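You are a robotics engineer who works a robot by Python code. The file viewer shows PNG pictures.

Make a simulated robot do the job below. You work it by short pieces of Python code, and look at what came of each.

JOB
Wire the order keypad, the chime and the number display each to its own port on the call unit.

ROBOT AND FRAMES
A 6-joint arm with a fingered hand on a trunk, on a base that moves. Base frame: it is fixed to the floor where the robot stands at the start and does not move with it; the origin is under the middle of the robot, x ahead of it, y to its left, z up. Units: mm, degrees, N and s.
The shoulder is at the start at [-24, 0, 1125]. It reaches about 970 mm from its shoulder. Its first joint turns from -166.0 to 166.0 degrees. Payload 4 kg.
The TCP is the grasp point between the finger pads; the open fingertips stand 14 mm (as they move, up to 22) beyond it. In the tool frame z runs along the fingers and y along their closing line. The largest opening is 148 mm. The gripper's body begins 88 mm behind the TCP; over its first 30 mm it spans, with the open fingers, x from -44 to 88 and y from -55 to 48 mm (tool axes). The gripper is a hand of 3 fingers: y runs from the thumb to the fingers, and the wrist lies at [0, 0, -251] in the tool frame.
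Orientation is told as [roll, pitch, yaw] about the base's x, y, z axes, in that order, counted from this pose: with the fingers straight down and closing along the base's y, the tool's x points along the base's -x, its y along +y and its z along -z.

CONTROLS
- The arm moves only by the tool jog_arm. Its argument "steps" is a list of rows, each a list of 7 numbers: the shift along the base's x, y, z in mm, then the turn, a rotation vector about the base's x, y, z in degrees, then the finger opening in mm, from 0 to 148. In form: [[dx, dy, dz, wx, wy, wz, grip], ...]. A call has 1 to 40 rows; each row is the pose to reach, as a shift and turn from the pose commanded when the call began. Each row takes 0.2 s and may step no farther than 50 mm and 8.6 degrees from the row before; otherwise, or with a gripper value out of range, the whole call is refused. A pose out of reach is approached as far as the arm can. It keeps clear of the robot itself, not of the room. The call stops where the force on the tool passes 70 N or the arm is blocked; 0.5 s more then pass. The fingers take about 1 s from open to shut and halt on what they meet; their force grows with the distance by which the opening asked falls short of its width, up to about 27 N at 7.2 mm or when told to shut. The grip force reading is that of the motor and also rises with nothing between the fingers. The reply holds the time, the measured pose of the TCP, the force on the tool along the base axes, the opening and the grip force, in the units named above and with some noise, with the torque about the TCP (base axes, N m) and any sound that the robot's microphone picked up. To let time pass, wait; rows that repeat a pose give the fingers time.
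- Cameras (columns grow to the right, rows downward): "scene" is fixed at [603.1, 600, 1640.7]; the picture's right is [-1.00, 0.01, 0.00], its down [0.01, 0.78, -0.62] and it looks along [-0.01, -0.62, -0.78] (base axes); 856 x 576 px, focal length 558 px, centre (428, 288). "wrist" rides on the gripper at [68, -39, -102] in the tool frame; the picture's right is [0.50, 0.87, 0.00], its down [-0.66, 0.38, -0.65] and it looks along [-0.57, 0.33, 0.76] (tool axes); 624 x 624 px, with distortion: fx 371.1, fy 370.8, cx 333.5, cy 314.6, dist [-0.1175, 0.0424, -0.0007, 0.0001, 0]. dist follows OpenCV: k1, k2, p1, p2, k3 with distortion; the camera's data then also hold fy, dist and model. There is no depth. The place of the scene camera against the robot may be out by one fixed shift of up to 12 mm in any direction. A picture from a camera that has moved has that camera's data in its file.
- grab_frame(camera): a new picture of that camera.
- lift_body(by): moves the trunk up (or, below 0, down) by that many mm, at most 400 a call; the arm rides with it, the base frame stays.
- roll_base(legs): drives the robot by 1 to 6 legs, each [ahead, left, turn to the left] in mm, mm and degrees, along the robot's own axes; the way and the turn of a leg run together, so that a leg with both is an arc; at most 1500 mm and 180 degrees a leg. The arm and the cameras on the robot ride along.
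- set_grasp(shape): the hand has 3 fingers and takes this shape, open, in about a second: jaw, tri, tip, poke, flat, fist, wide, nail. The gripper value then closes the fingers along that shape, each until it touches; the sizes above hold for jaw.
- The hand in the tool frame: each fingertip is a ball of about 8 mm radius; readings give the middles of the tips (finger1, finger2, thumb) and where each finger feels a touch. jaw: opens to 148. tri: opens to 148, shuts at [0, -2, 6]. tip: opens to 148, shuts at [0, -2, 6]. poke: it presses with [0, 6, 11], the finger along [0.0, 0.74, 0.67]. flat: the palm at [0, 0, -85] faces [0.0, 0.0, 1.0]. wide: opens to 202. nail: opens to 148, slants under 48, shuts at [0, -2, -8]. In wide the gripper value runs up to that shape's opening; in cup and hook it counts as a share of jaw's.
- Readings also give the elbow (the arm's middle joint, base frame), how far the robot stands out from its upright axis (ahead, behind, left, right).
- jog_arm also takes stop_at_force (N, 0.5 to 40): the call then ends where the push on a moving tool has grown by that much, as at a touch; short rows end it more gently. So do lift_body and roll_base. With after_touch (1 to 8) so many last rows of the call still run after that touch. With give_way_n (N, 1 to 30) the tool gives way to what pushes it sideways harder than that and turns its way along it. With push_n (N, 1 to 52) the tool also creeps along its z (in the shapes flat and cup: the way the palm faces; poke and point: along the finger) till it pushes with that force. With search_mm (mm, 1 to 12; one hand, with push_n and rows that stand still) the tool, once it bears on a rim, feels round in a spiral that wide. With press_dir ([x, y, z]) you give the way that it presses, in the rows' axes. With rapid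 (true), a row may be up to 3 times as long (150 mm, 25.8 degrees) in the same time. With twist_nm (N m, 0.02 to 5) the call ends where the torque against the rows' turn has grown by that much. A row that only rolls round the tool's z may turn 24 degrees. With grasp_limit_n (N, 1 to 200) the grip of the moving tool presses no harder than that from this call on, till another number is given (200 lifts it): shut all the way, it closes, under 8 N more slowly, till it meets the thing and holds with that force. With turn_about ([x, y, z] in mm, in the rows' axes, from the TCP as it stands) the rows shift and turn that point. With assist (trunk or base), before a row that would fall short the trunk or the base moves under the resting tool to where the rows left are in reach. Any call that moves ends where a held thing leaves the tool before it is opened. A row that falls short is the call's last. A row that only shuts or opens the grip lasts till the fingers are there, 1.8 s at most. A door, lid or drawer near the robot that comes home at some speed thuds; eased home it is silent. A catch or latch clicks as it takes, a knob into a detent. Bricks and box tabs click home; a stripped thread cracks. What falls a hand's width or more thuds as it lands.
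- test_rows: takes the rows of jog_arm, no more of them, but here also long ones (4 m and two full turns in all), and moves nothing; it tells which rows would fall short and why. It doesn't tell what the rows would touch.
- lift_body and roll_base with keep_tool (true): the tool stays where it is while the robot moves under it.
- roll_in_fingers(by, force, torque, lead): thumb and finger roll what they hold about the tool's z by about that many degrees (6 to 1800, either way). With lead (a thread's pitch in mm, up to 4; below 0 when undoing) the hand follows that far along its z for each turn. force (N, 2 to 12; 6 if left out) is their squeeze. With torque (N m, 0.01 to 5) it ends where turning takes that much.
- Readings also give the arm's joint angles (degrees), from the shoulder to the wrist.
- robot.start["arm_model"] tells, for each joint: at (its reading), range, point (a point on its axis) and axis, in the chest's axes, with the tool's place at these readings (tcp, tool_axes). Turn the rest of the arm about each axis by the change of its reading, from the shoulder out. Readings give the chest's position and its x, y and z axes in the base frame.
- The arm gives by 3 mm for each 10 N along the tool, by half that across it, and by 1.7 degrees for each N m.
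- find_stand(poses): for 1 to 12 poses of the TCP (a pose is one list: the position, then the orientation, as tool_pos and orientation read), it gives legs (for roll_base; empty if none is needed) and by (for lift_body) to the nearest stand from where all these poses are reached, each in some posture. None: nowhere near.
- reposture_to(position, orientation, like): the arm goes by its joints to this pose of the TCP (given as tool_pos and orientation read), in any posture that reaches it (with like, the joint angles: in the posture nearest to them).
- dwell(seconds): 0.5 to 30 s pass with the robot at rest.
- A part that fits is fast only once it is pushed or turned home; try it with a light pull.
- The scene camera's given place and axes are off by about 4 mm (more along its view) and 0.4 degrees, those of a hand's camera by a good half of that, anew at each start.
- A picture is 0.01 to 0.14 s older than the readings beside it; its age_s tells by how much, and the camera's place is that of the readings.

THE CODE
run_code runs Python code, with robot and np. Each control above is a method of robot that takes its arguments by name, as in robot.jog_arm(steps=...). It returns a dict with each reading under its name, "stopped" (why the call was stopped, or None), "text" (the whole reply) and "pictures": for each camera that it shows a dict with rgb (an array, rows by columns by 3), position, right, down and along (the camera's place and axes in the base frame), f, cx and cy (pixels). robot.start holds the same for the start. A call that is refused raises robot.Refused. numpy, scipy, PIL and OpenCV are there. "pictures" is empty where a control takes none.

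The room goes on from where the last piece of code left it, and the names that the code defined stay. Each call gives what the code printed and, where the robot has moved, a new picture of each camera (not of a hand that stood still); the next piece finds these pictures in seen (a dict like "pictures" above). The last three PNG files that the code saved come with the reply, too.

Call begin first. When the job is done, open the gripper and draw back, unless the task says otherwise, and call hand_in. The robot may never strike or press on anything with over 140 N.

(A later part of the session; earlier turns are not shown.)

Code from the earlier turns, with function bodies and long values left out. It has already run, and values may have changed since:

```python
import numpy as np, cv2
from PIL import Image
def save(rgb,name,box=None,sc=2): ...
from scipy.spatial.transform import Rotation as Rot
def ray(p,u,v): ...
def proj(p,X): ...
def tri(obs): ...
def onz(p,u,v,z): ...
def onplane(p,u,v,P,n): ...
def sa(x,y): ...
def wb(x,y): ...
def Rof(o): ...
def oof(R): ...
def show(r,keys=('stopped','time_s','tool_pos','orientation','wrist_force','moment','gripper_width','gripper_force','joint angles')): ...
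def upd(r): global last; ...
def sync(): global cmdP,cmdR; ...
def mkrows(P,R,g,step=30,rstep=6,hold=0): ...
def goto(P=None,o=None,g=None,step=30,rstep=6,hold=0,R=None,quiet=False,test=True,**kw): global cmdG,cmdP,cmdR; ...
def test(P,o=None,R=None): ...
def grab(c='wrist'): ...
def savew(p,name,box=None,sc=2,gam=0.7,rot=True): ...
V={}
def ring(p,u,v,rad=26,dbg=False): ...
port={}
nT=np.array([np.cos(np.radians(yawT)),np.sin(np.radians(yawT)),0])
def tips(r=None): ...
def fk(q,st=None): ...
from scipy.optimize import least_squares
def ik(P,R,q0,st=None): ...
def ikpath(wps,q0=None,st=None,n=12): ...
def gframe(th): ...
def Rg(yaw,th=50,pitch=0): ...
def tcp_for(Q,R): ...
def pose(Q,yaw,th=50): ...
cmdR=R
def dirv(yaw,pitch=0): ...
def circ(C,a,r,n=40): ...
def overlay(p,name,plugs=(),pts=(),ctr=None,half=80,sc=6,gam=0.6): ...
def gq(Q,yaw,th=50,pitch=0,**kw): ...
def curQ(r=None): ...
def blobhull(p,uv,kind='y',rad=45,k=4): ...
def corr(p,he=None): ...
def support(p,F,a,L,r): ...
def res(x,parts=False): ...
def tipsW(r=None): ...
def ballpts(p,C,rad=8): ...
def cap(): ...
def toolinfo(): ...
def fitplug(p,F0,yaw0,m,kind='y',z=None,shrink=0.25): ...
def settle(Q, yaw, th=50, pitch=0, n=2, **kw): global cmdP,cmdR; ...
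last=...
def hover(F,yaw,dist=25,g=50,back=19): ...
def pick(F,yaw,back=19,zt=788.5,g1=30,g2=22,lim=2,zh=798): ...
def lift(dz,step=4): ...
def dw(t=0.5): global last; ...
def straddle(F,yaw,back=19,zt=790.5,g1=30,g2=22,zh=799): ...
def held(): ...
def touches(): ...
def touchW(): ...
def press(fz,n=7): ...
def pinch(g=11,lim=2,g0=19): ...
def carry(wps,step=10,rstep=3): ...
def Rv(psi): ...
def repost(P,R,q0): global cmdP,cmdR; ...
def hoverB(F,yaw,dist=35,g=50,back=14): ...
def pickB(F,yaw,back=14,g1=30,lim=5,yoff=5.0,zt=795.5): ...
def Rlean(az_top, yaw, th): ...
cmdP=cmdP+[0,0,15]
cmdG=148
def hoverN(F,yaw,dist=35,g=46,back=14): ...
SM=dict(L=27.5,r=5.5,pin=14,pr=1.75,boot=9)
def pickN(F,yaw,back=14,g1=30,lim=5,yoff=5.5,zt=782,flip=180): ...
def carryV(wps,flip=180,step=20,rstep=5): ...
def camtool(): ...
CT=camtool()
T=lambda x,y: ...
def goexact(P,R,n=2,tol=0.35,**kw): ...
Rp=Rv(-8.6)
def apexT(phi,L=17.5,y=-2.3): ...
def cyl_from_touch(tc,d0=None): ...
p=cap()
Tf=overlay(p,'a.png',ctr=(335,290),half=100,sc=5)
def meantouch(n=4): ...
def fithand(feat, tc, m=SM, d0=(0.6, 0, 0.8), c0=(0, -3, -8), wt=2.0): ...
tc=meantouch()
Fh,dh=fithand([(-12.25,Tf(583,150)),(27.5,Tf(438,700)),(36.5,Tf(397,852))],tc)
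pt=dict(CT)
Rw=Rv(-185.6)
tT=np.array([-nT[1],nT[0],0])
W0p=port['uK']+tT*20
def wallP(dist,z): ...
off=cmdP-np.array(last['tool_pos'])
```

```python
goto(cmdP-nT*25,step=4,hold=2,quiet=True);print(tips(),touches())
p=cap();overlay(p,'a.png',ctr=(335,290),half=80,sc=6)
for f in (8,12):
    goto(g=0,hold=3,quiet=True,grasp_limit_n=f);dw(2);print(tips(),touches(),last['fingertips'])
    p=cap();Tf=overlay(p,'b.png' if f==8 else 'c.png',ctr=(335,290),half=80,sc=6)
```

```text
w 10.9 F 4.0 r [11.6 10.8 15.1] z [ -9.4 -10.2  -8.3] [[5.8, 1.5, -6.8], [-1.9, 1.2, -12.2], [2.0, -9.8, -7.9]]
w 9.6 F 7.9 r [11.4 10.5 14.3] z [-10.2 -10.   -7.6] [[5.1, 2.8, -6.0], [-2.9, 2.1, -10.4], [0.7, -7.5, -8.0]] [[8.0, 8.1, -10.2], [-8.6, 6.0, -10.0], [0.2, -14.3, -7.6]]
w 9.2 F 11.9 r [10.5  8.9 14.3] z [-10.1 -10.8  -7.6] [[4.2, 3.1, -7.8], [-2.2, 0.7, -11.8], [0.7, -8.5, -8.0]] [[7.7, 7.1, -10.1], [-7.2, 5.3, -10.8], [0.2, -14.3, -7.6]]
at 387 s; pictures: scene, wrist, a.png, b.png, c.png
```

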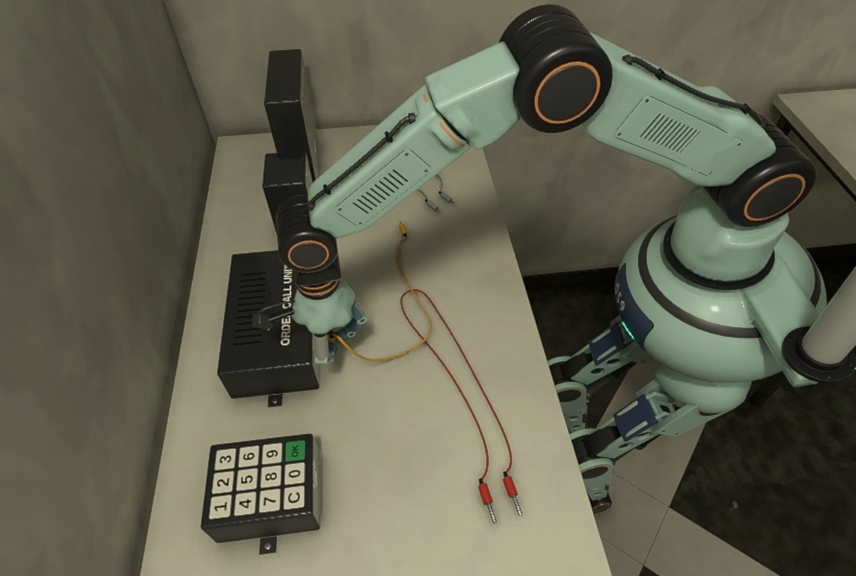

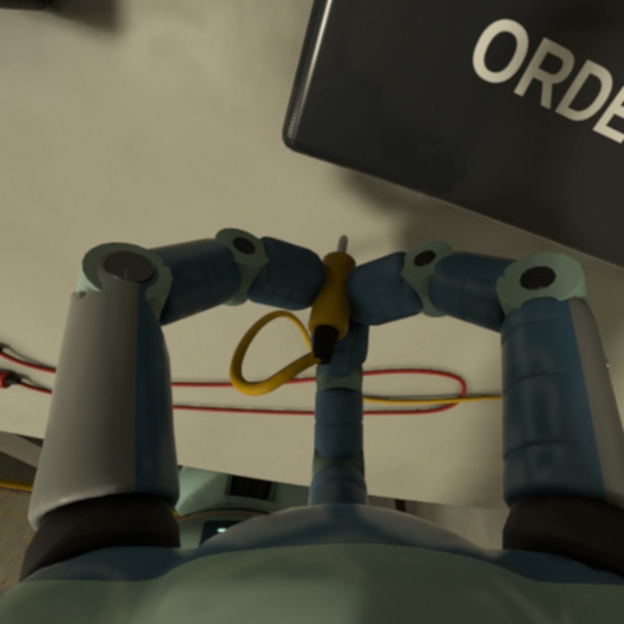

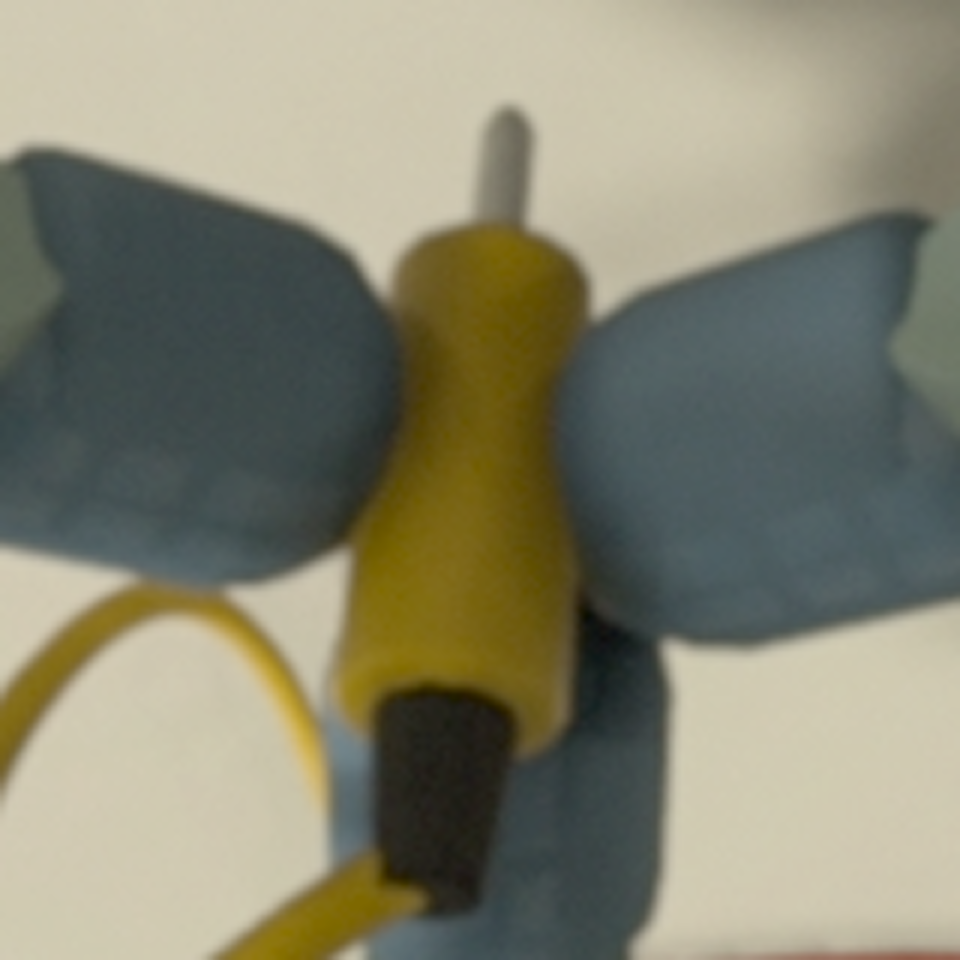

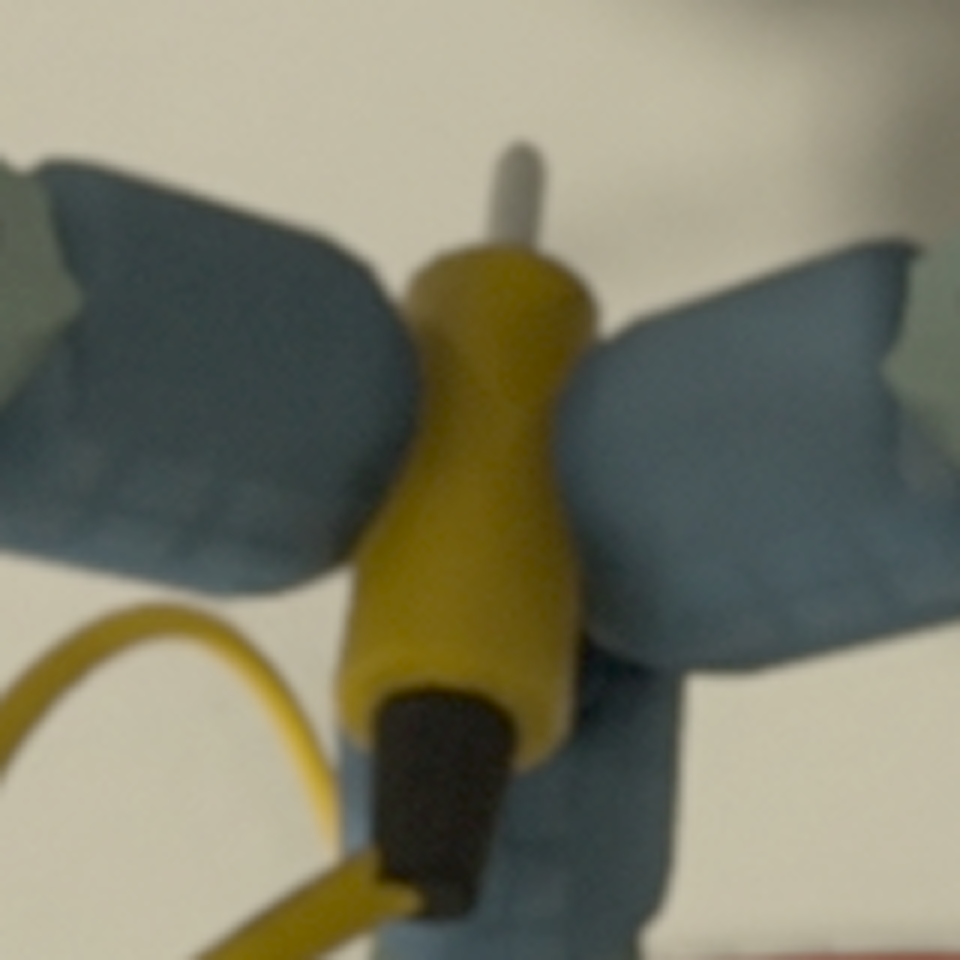

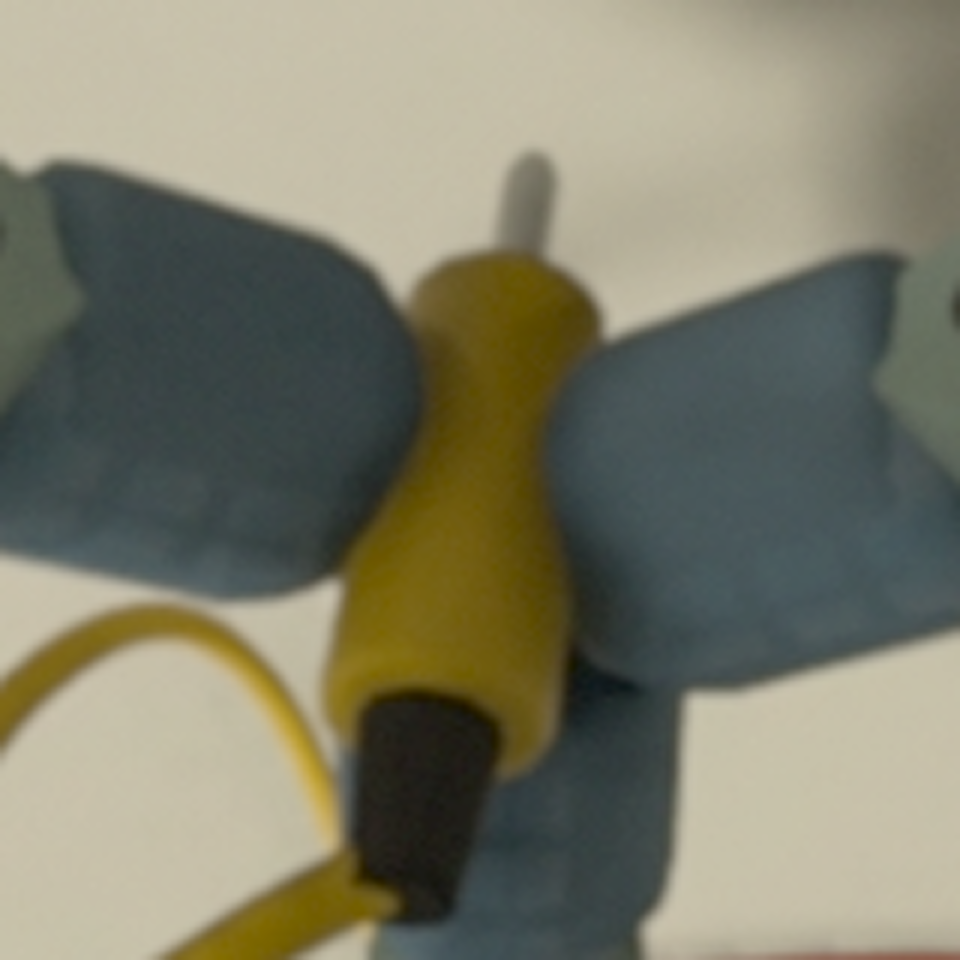

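```python
D2=np.stack([np.cos(np.linspace(0,2*np.pi,180,endpoint=False)),np.sin(np.linspace(0,2*np.pi,180,endpoint=False))])
def fithand(feat,outl,tc,m=SM,d0=(0.2,0,1),c0=(0,-2,-9),wt=1.5,rear=()):
    d0=np.array(d0,float);d0/=np.linalg.norm(d0);outl=np.array(outl,float)
    def un(x):
        d=np.array([x[3],x[4],1.]);d/=np.linalg.norm(d);return x[:3],d
    def f(x):
        F,d=un(x);o=[(proj(CT,F-s*d)-np.array(uv))*w for s,uv,w in feat]
        if len(outl):
            sp=(proj(CT,np.vstack([circ(F,d,m['r'],60),circ(F-d*m['L'],d,m['r'],60)]))@D2).max(0)
            o.append((outl@D2-sp).max(1))
        if tc is not None:o.append(wt*np.array([np.linalg.norm(np.cross(t-F,d))-m['r'] for t in tc]))
        return np.concatenate(o)
    o=least_squares(f,np.r_[np.array(c0)+14*d0,d0[0]/d0[2],d0[1]/d0[2]]);F,d=un(o.x)
    print('F',F,'tip',F+d*m['pin'],'d',d.round(3),'tilt %.1f az %.0f'%(np.degrees(np.arccos(d[2])),np.degrees(np.arctan2(d[1],d[0]))),'res',o.fun)
    if tc is not None:print('stations',[round(float((F-t)@d),1) for t in tc])
    return F,d
def ovh(p,name,F,d,m=SM,**kw):
    pt=dict(CT);pt['rgb']=p['rgb'];return overlay(pt,name,[(F,d,m)],**kw)
tc=meantouch();print(tc)
Fh,dh=fithand([(-12.25,Tf(531,178),1),(36.5,Tf(405,900),0.5)],[Tf(*u) for u in[(412,300),(601,325),(505,252),(450,262),(565,272),(326,690),(559,728),(338,610),(571,620),(525,772)]],tc)
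ovh(p,'a.png',Fh,dh,ctr=(335,290),half=80,sc=6)
```

```text
[[  4.17   3.07  -8.43]
 [ -3.3    1.1  -10.9 ]
 [  0.97  -8.8   -8.05]]
F [ 6.45 -2.12  3.68] tip [10.32 -2.18 17.13] d [ 0.28 -0.    0.96] tilt 16.0 az -1 res [ 0.34 -0.45 -0.02 -0.76 -0.01 -0.3   0.51  0.07  0.33  0.31  1.96  1.12  1.29 -0.29 -0.34  1.07  2.29]
stations [12.3, 16.7, 12.8]
at 389 s; pictures: scene, wrist, a.png
```

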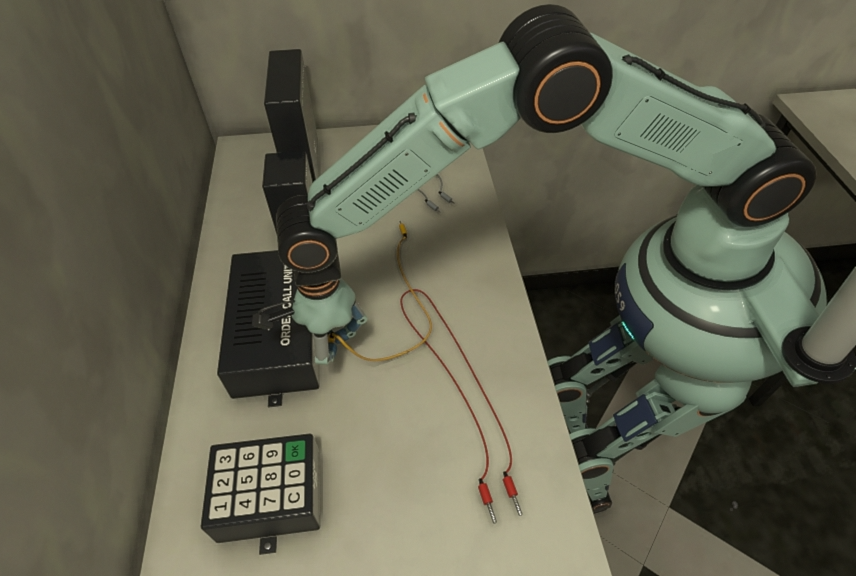

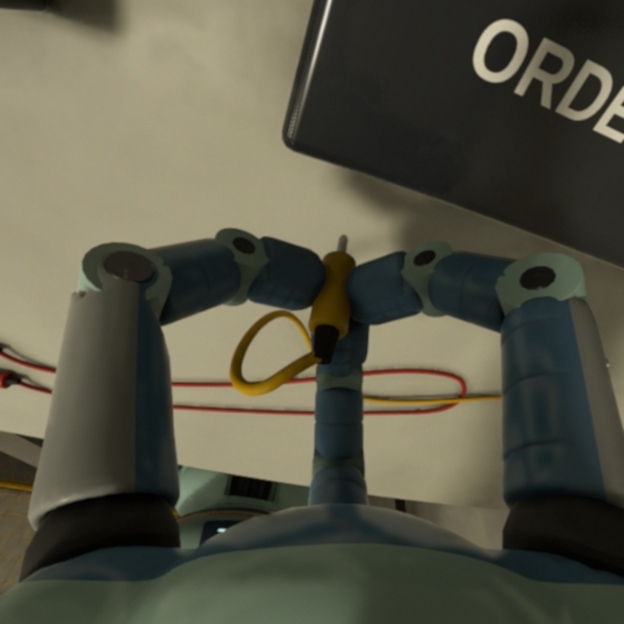

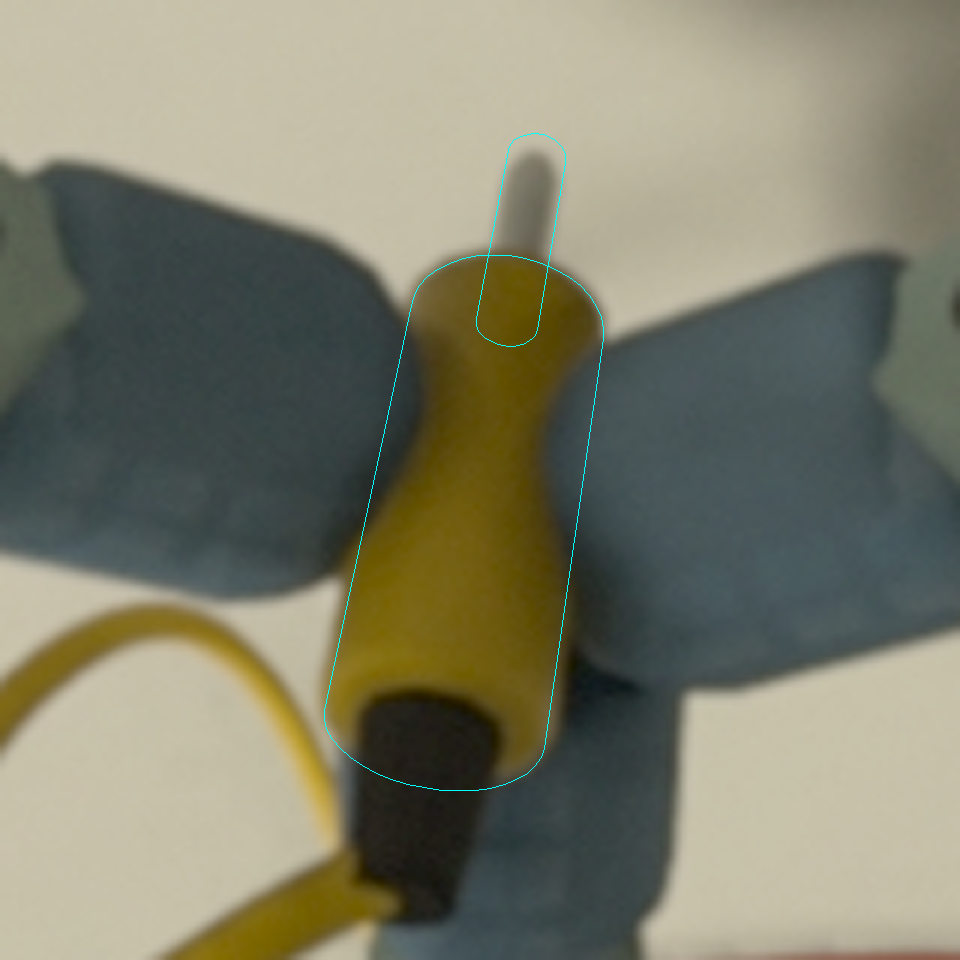

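```python
def Rins(d,yawp=6.4,pitch=0,az=30):
    f=np.array([np.cos(np.radians(az)),np.sin(np.radians(az)),0])
    u=f-(f@d)*d;u/=np.linalg.norm(u)
    return Rot.from_euler('ZY',[yawp,-pitch],degrees=True).as_matrix()@np.stack([d,np.cross(u,d),u],1).T
def jpath(P1,R1,qguess,n=36,dry=False):
    global cmdP,cmdR
    q1,e=ik(np.array(P1,float),R1,qguess);assert e<1,(q1,e)
    q0,e=ik(cmdP,cmdR,last['joint angles']);print('jpath',q0,'->',q1)
    rows=[];q=q0.copy();mx=0;Rprev=cmdR
    for i in range(1,n+1):
        t=i/n;q=q.copy();q[4:]=q0[4:]+(q1[4:]-q0[4:])*t;Pt=cmdP+(np.array(P1)-cmdP)*t
        def f(x):
            qq=q.copy();qq[[0,1,3]]=x;return fk(qq)[0]-Pt
        q[[0,1,3]]=least_squares(f,q[[0,1,3]]).x
        R=fk(q)[1] if i<n else R1
        R=Rot.from_matrix(R).as_matrix()
        mx=max(mx,np.degrees(Rot.from_matrix(R@Rprev.T).magnitude()));Rprev=R
        rows.append([*map(float,Pt-cmdP),*map(float,Rot.from_matrix(R@cmdR.T).as_rotvec(degrees=True)),float(cmdG)])
    print('max step',round(mx,1));t=robot.test_rows(steps=rows)['text'];print(t.split('\n')[0])
    if dry or not t.startswith('every row'):return None
    r=upd(robot.jog_arm(steps=rows+[rows[-1]]));show(r)
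    if r['stopped'] or np.linalg.norm(np.array(r['tool_pos'])-P1)>6:sync()
    else: cmdP=np.array(P1,float);cmdR=R1
    return r
r=goto([690,150,885],step=12,hold=1,quiet=True)
Ri=Rins(dh);print('tool z',Ri[:,2])
r=jpath(np.array([690,200,875.]),Ri,[-20,50,0,120,20,-70,50],n=30)
print(tips(),touches())
```

```text
tool z [ 0.97 -0.04 -0.23]
jpath [-11.  39.   0.  89.  -2.  45. 114.] -> [-29.  53.   0. 122.  38. -80.  56.]
max step 4.0
every row is in reach
{'stopped': None, 'time_s': 397.8, 'tool_pos': [690.7, 200.8, 874.7], 'orientation': [66.2, 55.4, -112.3], 'wrist_force': [0.1, -0.6, -0.2], 'moment': [-0.01, 0.0, -0.01], 'gripper_width': 9.4, 'gripper_force': 12.1, 'joint angles': [-28.9, 53.4, 0.0, 121.3, 37.6, -80.0, 55.6]}
w 9.4 F 12.1 r [10.5  8.9 13.5] z [-10.1 -10.8  -9.8] [[5.1, 1.4, -8.9], [-3.1, 0.8, -11.4], [0.8, -8.8, -8.3]]
at 398 s; pictures: scene, wrist
```

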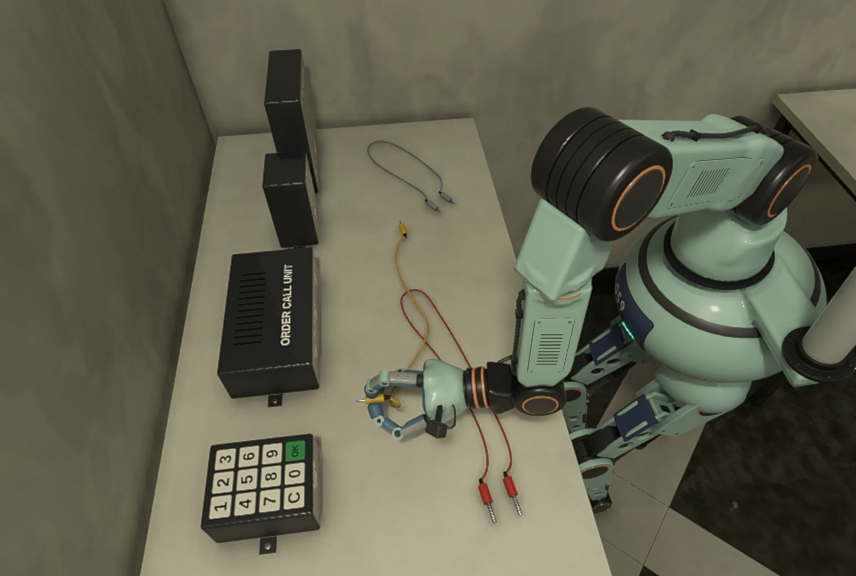

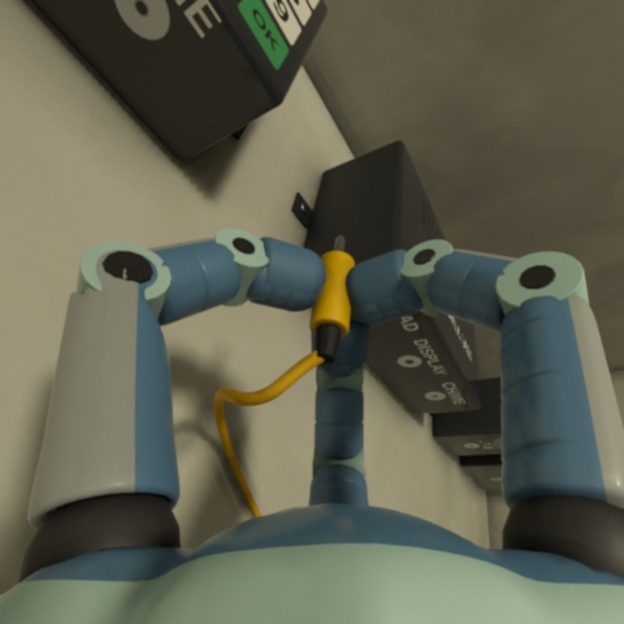

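```python
Pp=port['K'].copy()
tipT=Fh+14*dh
def tcp_tip(X,R=None):
    R=cmdR if R is None else R;return np.array(X)-R@tipT
goto(tcp_tip(Pp-nT*45+[0,0,25],Ri),R=Ri,step=12,hold=1,quiet=True);print(tips(),last['wrist_force'])
goexact(tcp_tip(Pp-nT*25,Ri),Ri,step=6);print(tips(),touches(),last['mean force'],last['joint angles'])
pa=cap();uv=proj(pa,Pp);print(uv);uva=ring(pa,*uv,rad=42,dbg=True)
Tf=overlay(pa,'a.png',pts=[Pp],ctr=(345,270),half=100,sc=5.5)
sc=grab('scene');u=proj(sc,last['tool_pos']);save(sc['rgb'],'b.png',(u[0]-60,u[1]-70,u[0]+200,u[1]+70),4)
```

```text
w 9.4 F 12.0 r [10.5  8.9 13.5] z [-10.1 -10.8  -9.8] [-0.4, -0.1, -0.3]
w 9.4 F 12.0 r [10.5  8.9 13.5] z [-10.1 -10.8  -9.8] [[5.0, 3.0, -8.4], [-2.3, 0.8, -10.7], [0.6, -8.6, -9.1]] [0.16, -0.17, 0.3] [-35.5, 64.3, 0.0, 99.9, 46.1, -72.6, 47.4]
[355.33 194.89]
ring [354.37 194.58] 45.1 54.7 hole [354.04 196.23] 8.9 11.0 ratio 0.202
at 403 s; pictures: scene, wrist, a.png, b.png
```

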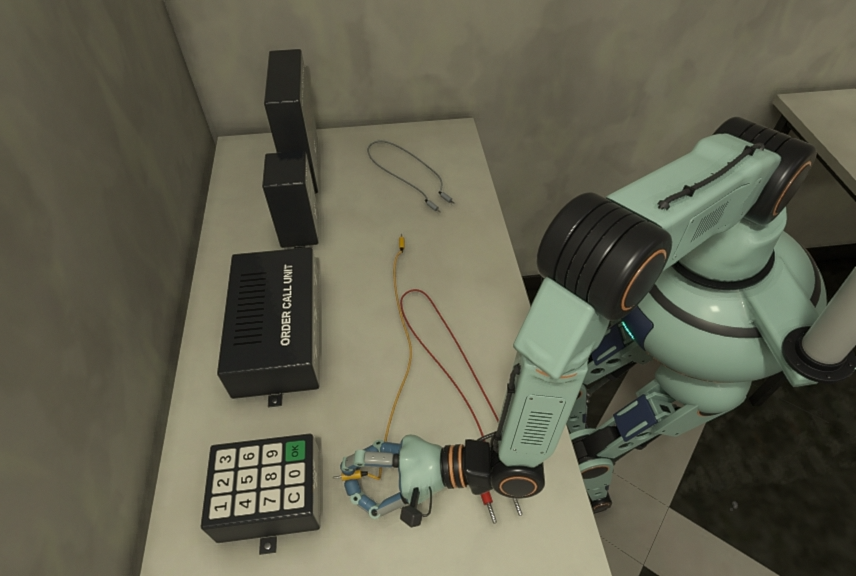

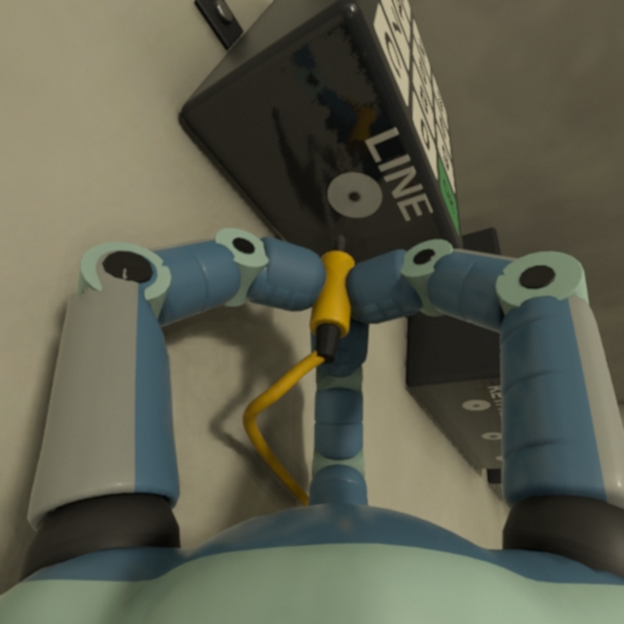

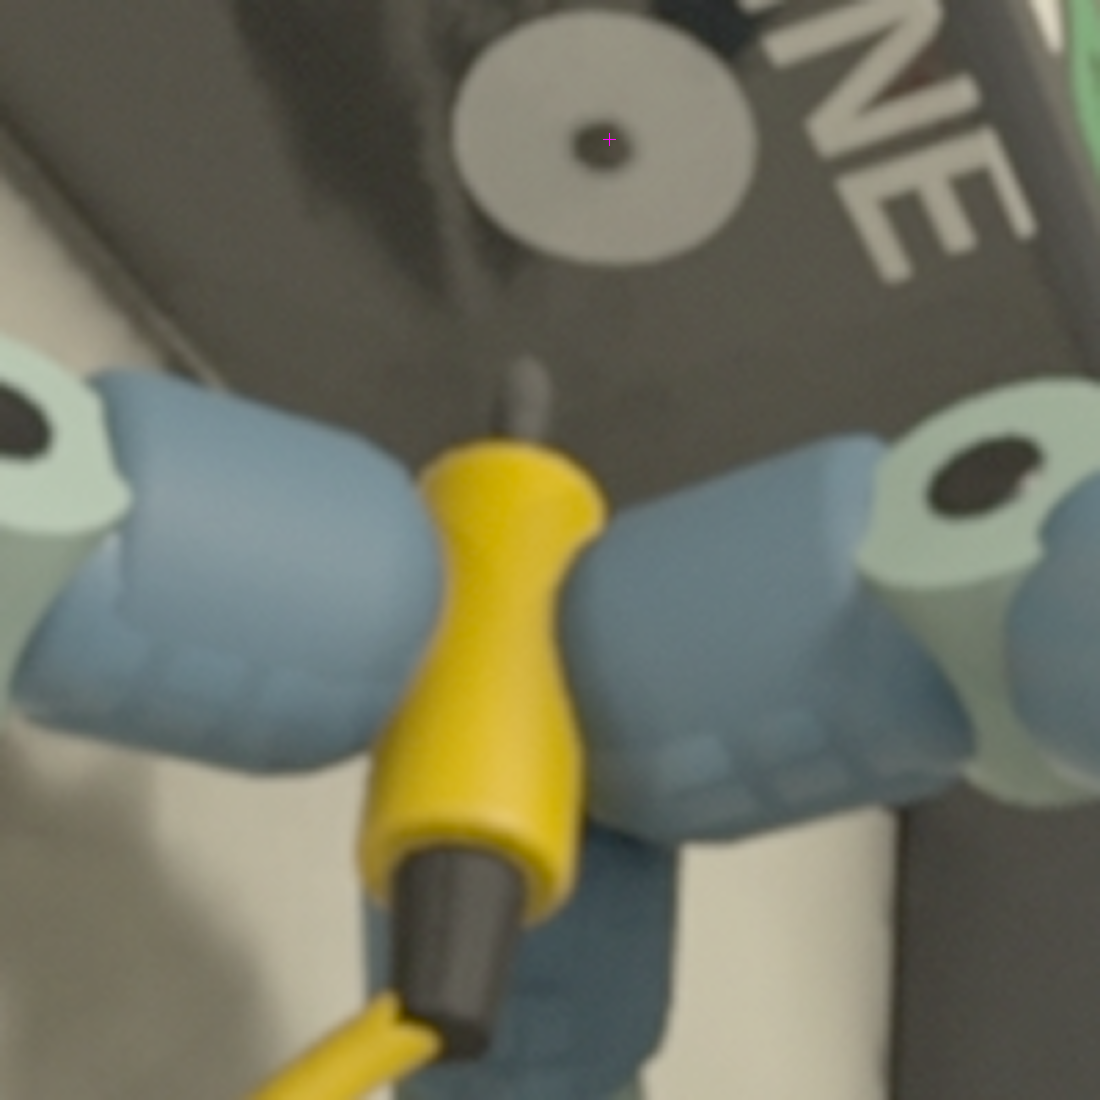

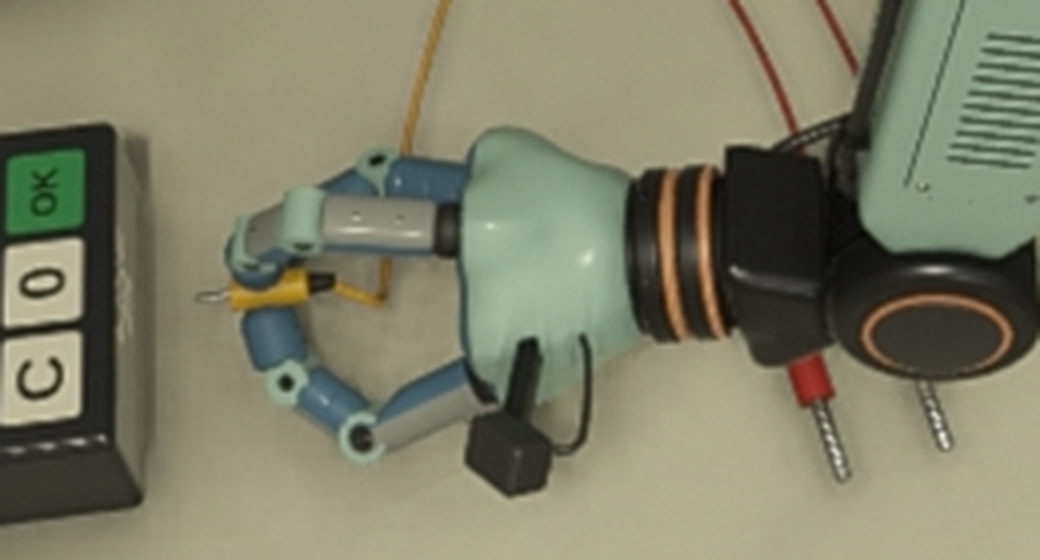

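```python
tc=meantouch()
Fh,dh=fithand([(-12.25,Tf(526,383),1),(36.5,Tf(450,1035),0.5)],[Tf(*u) for u in[(420,480),(606,515),(510,440),(455,450),(570,462),(358,850),(574,885),(370,760),(584,780),(540,920)]],tc)
tipT=Fh+14*dh
Rt=Rof(last['orientation']);print('dir world',Rt@dh)
X=np.array(last['tool_pos'])+Rt@Fh
for dd in (nT,Rt@dh):
    a_,b_=proj(sc,X+14*dd),proj(sc,X-36*dd);print('scene slope',np.degrees(np.arctan2(a_[1]-b_[1],b_[0]-a_[0])))
def hole(p,Pp,rad=45):
    uv=proj(p,Pp);g=cv2.GaussianBlur(p['rgb'].astype(np.float32).mean(2),(0,0),0.8)
    uv=ring(p,*uv,rad=rad)
    # perspective: ellipse centre -> circle centre
    e=cv2.fitEllipse(proj(p,circ(Pp,nT,11.5)).astype(np.float32))[0]
    uv=np.array(uv)-(np.array(e)-proj(p,Pp))
    return onplane(p,*uv,Pp,nT),uv
H,uvh=hole(pa,Pp);print(H,uvh,H-Pp)
Ri=Rins(dh)
goexact(tcp_tip(H-nT*12,Ri),Ri,step=3)
pb=cap();H2,uvh=hole(pb,Pp);print(H2,uvh)
goexact(tcp_tip(H2-nT*4,Ri),Ri,step=2);print(last['mean force'],np.array(last['tool_pos'])+Rof(last['orientation'])@tipT-H2)
pb=cap();Tf=overlay(pb,'a.png',pts=[H2,H2-4*nT,H2-5.75*nT],ctr=(345,250),half=50,sc=10)
```

```text
F [ 6.49 -2.87  3.92] tip [ 9.74 -3.32 17.53] d [ 0.23 -0.03  0.97] tilt 13.6 az -8 res [-0.16 -1.24 -0.35 -1.19  0.93  1.46  0.76  0.63  0.46  1.    1.34  1.12  1.16  0.05 -1.27  1.65  1.92]
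stations [13.2, 16.6, 13.6]
dir world [ 0.99  0.11 -0.06]
scene slope 7.110662277620716
scene slope 8.257653481862041
[767.9 302.8 825. ] [354.14 195.89] [-0.01 -0.25 -0.72]
[768.1 301.5 825.1] [343.18 214.8 ]
[-0.03, 0.06, 0.04] [-3.17 -2.7  -0.46]
at 410 s; pictures: scene, wrist, a.png
```

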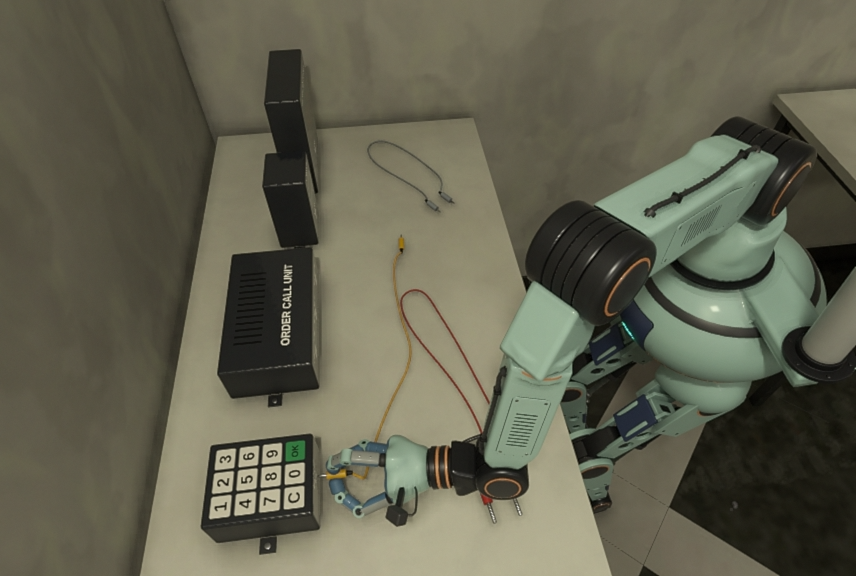

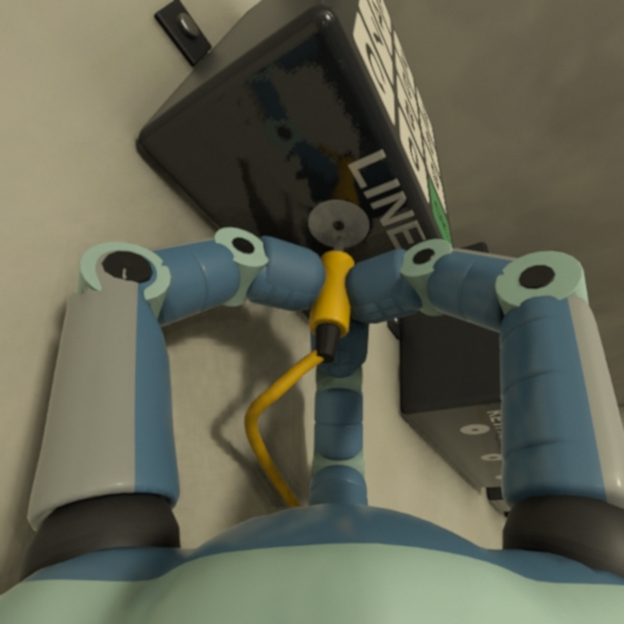

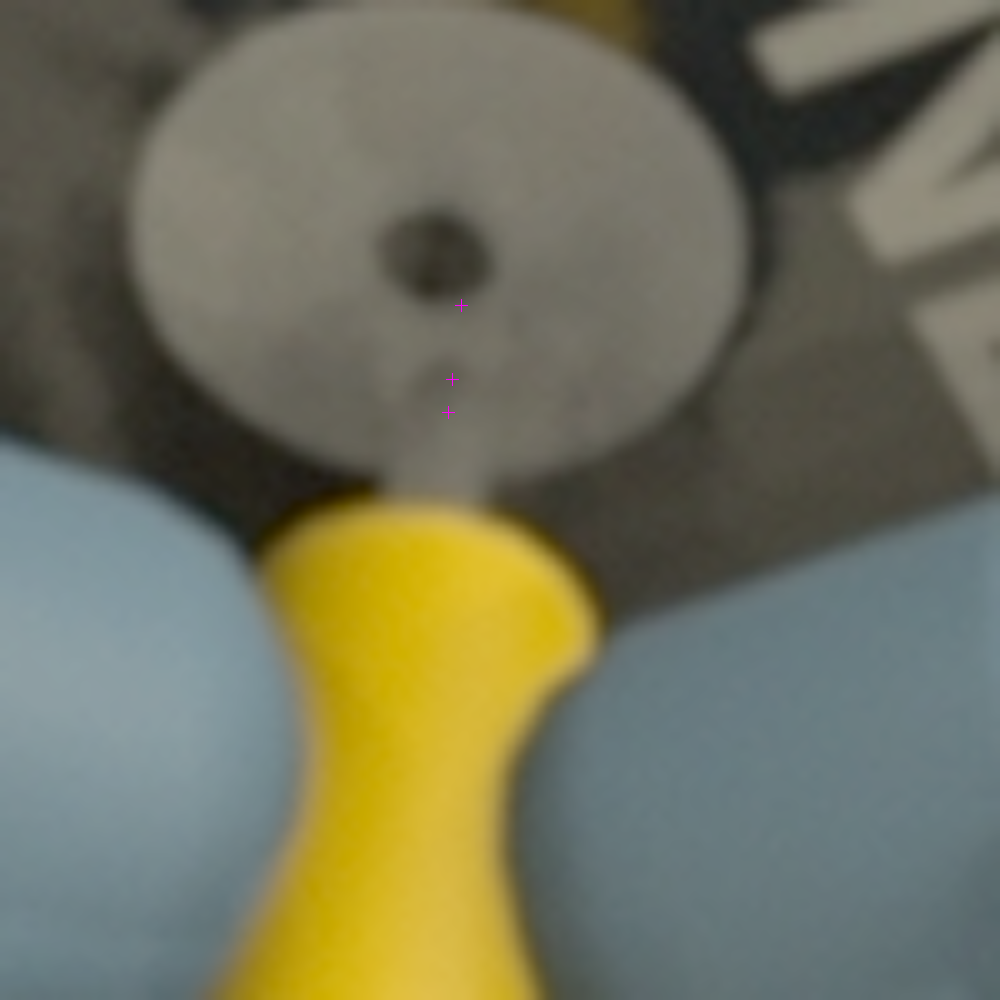

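```python
from scipy.ndimage import map_coordinates,gaussian_filter
RR=11.5
def ringT(p,H0,nt,RR_=None,fitR=False,excl=38,it=3):
    # hole centre in the tool frame from the ring's outline; nt = port axis in the tool frame
    g=gaussian_filter(p['rgb'].astype(float).mean(2),0.7);H=np.array(H0,float);R_=RR if RR_ is None else RR_
    e1=np.cross(nt,[0.3,0.9,0.1]);e1/=np.linalg.norm(e1);e2=np.cross(nt,e1)
    for k in range(it):
        c=proj(CT,H);pts=[]
        for t in np.linspace(0,2*np.pi,90,endpoint=False):
            q=proj(CT,H+R_*(np.cos(t)*e1+np.sin(t)*e2));v=q-c;L=np.linalg.norm(v);v/=L
            if np.degrees(np.arccos(np.clip(v@[-0.1,0.995],-1,1)))<excl: continue
            w=8 if k==0 else 3
            s=np.arange(-w,w,0.2);pr=map_coordinates(g,[q[1]+s*v[1],q[0]+s*v[0]],order=3 if False else 1)
            d=np.convolve(np.gradient(pr),np.ones(5)/5,'same');i=np.argmin(d[2:-2])+2
            if d[i]<-0.6:
                ww=np.clip(-d-0.5*-d[i],0,None)*(np.abs(s-s[i])<1.6);pts.append(q+v*(ww@s)/ww.sum())
        rays=np.array([ray(CT,*u)[1] for u in pts]);o=CT['position']
        def f(x):
            Hh=x[:3];X=o+rays*(((Hh-o)@nt)/(rays@nt))[:,None]
            return np.linalg.norm(X-Hh,axis=1)-R_
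        s_=least_squares(f,H,loss='cauchy',f_scale=0.15);H=s_.x
    return H,len(pts),np.median(np.abs(s_.fun))
def rel(p,Pp,st=None):
    st=st or last;R=Rof(st['orientation']);H0=R.T@(Pp-np.array(st['tool_pos']))
    H,n,e=ringT(p,H0,R.T@nT);v=R@(H-tipT)
    return H,np.array([v@nT,v@tT,v[2]]),n,e
# ring radius from pictures with known port places
for k,n in [('uKa','uK')]:
    pp=V[k];M=np.stack([pp['right'],pp['down'],pp['along']],1)@np.stack([CT['right'],CT['down'],CT['along']],1).T
    H0=M.T@(port[n]-pp['position'])+CT['position'];H,_,e=ringT(pp,H0,M.T@nT,excl=0);print(k,RR*np.linalg.norm(H0-CT['position'])/np.linalg.norm(H-CT['position']),e)
for pp in (pa,pb):
    M=np.stack([pp['right'],pp['down'],pp['along']],1)@np.stack([CT['right'],CT['down'],CT['along']],1).T
    H0=M.T@(Pp-pp['position'])+CT['position'];H,_,e=ringT(pp,H0,M.T@nT);print(RR*np.linalg.norm(H0-CT['position'])/np.linalg.norm(H-CT['position']),e)
print(rel(pb,Pp),proj(CT,tipT))
```

```text
uKa 11.185183258841384 0.05034678183137675
11.127247063388921 0.04590744264937818
11.090521729048636 0.055576920445159494
(array([10.  , -4.45, 23.85]), array([ 6.24,  0.16, -1.51]), 74, np.float64(0.05399195179805627)) [340.46 234.76]
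at 410 s; pictures: none, as the robot has not moved
```

```python
RR=11.13
def W(v): return v[0]*nT+v[1]*tT+np.array([0,0,v[2]])
def servo(Pp,gap,n=5,tol=0.35,gain=0.9):
    for i in range(n):
        p=cap();H,v,k,e=rel(p,Pp);print('rel',v,k,round(e,3),last.get('mean force'))
        if abs(v[1])<tol and abs(v[2])<tol and abs(v[0]-gap)<1.2: break
        if i==n-1: break
        goto(cmdP+W(gain*(v-[gap,0,0])),step=2,hold=3,quiet=True)
    return p,H,v
p,H,v=servo(Pp,3)
def look(name,p=None):
    p=p or cap();pt=dict(CT);pt['rgb']=p['rgb'];return overlay(pt,name,pts=[tipT],ctr=(342,262),half=60,sc=7)
look('a.png',p)
def adv(d,step=0.7):
    goto(cmdP+nT*d,step=step,hold=3,quiet=True);f=np.array(last['mean force'])
    p=cap();H,v,k,e=rel(p,Pp);print('adv',d,'rel',v,k,'F',np.array([f@nT,f@tT,f[2]]),tips(),last['stopped'],[l for l in last['text'].split('\n') if 'sound' in l]);return p
look('b.png',adv(3))
look('c.png',adv(2.5))
```

```text
rel [2.8  2.53 0.14] 74 0.055 [-0.03, 0.06, 0.04]
rel [3.34 0.6  0.23] 74 0.041 [-0.13, 0.02, 0.21]
rel [ 3.05 -1.35 -0.72] 74 0.032 [-0.07, -0.14, -0.19]
rel [2.38 0.4  0.38] 74 0.043 [0.38, -0.1, 0.07]
rel [ 3.25 -0.73  0.39] 74 0.037 [-0.15, -0.16, 0.28]
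adv 3 rel [ 0.42  0.2  -0.37] 75 F [-0.9   0.23 -0.03] w 9.5 F 11.4 r [10.5  9.5 13.5] z [-10.1 -10.2  -9.8] None []
adv 2.5 rel [-1.25 -0.69 -0.15] 75 F [-1.36  0.67  0.98] w 9.4 F 11.7 r [10.5  9.5 13.5] z [-10.1 -10.2  -9.8] None []
at 417 s; pictures: scene, wrist, a.png, b.png, c.png
```

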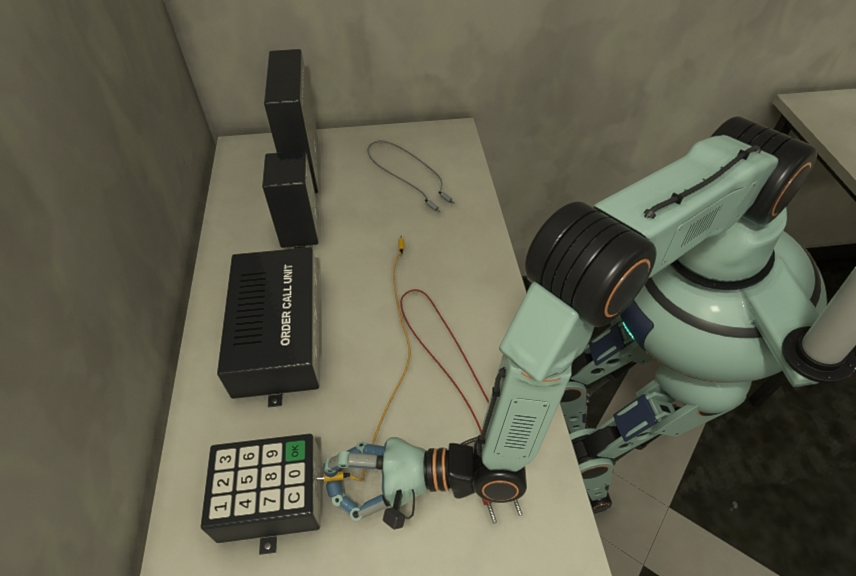

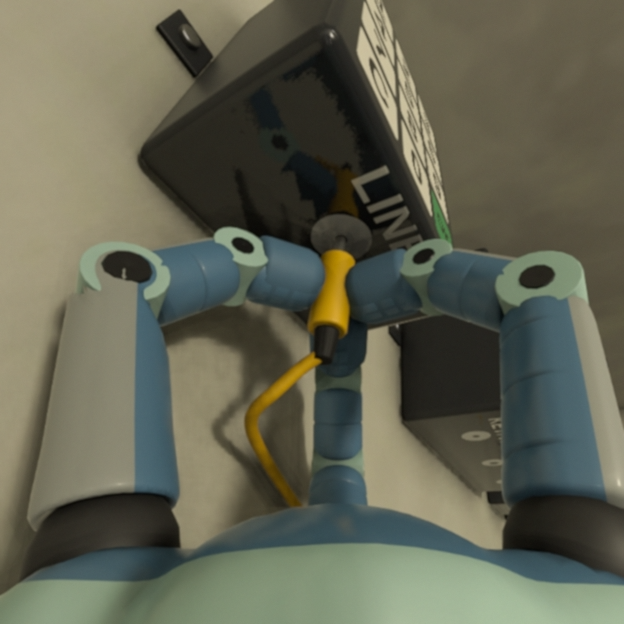

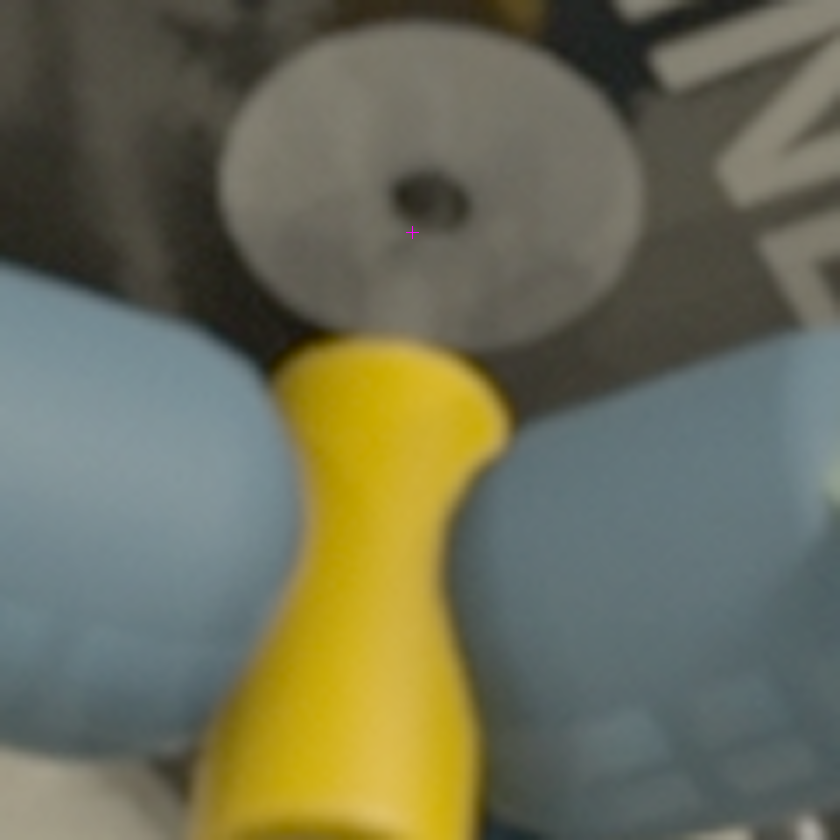

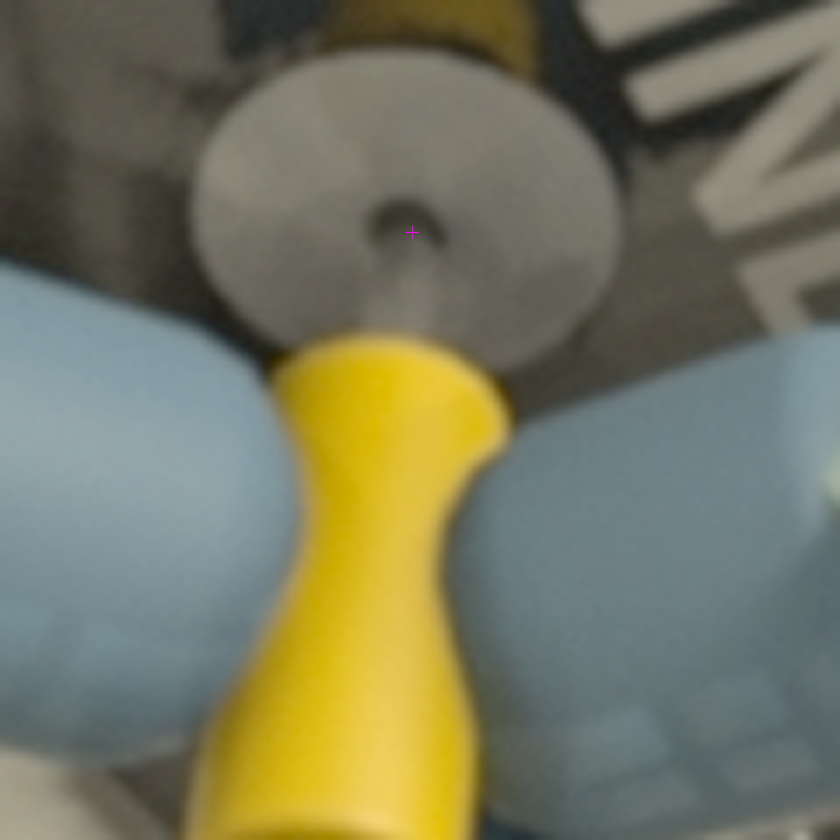

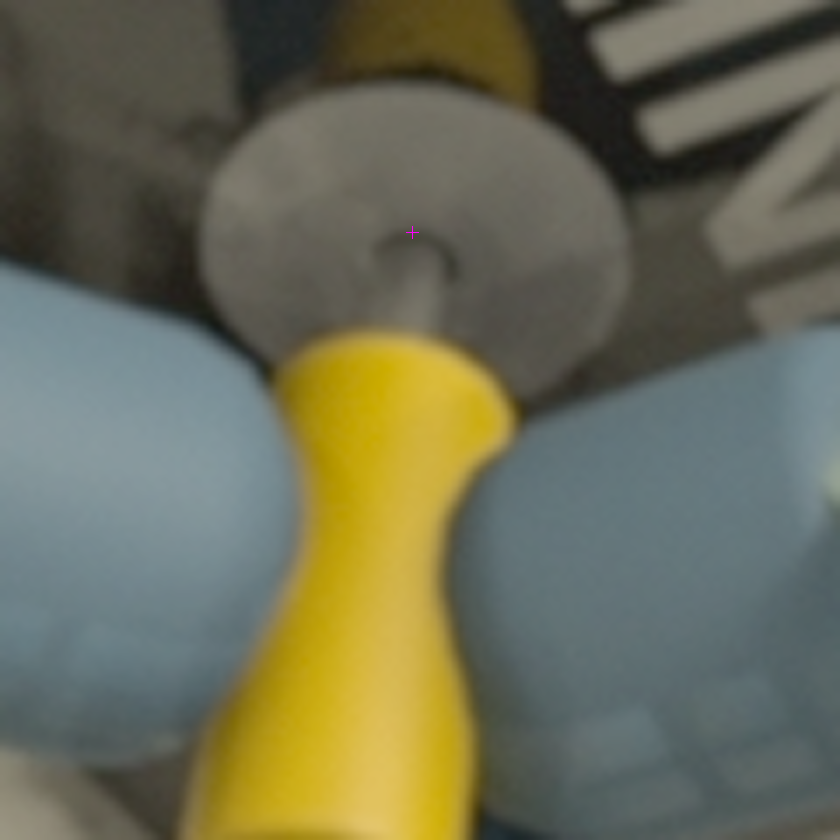

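```python
def fvec():
    f=np.array(last['mean force']);return np.array([f@nT,f@tT,f[2]])
def push(n,d=2.0,fmax=14,k=0.35,names=None):
    ps=[]
    for i in range(n):
        f=fvec();lat=np.clip(k*f[1:],-0.7,0.7)
        goto(cmdP+W([d,*lat]),step=0.7,hold=3,quiet=True)
        p=cap();ps.append(p)
        try: v=rel(p,Pp)[1]
        except Exception as ex: v=None
        print('push rel',v,'F',fvec(),'pos',round(float((np.array(last['tool_pos'])-Pp)@nT),1),tips(),last['stopped'],[l for l in last['text'].split('\n') if 'sound' in l or 'click' in l])
        if -fvec()[0]>fmax or last['stopped']:break
    return ps
def strip(ps,name,ctr=(340,275),half=62,sc=4,gam=0.6):
    ims=[cv2.resize((255*(p['rgb']/255.)**gam).astype(np.uint8)[ctr[1]-half:ctr[1]+half,ctr[0]-half:ctr[0]+half],None,fx=sc,fy=sc,interpolation=cv2.INTER_CUBIC) for p in ps]
    while len(ims)%3: ims.append(ims[0]*0)
    Image.fromarray(np.vstack([np.hstack(ims[i:i+3]) for i in range(0,len(ims),3)])).save(name)
ps=push(5);strip(ps,'a.png')
```

```text
push rel [-2.62 -0.78 -0.14] F [-3.58 -0.26  0.57] pos -16.5 w 9.7 F 12.1 r [10.5  9.5 13.5] z [-10.1 -10.2  -9.8] None []
push rel [-4.3  -1.24 -0.7 ] F [-2.58  0.28 -0.04] pos -15.7 w 9.8 F 12.2 r [10.5  9.5 13.5] z [-10.1 -10.2  -9.8] None []
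push rel [-5.14 -1.83 -1.28] F [-4.2   0.26 -0.21] pos -14.3 w 9.8 F 12.4 r [10.5  8.5 13.5] z [-10.1 -10.1  -9.8] None []
push rel [-6.15 -2.01 -1.45] F [-6.43  0.22 -0.43] pos -12.6 w 10.2 F 11.6 r [10.5  8.5 13.5] z [-10.1 -10.1  -9.8] None []
push rel [-8.7  -1.14 -0.56] F [-8.77  0.07  1.  ] pos -12.1 w 10.9 F 12.6 r [ 9.8  8.5 13.5] z [-10.4 -10.1  -9.8] None []
at 423 s; pictures: scene, wrist, a.png
```

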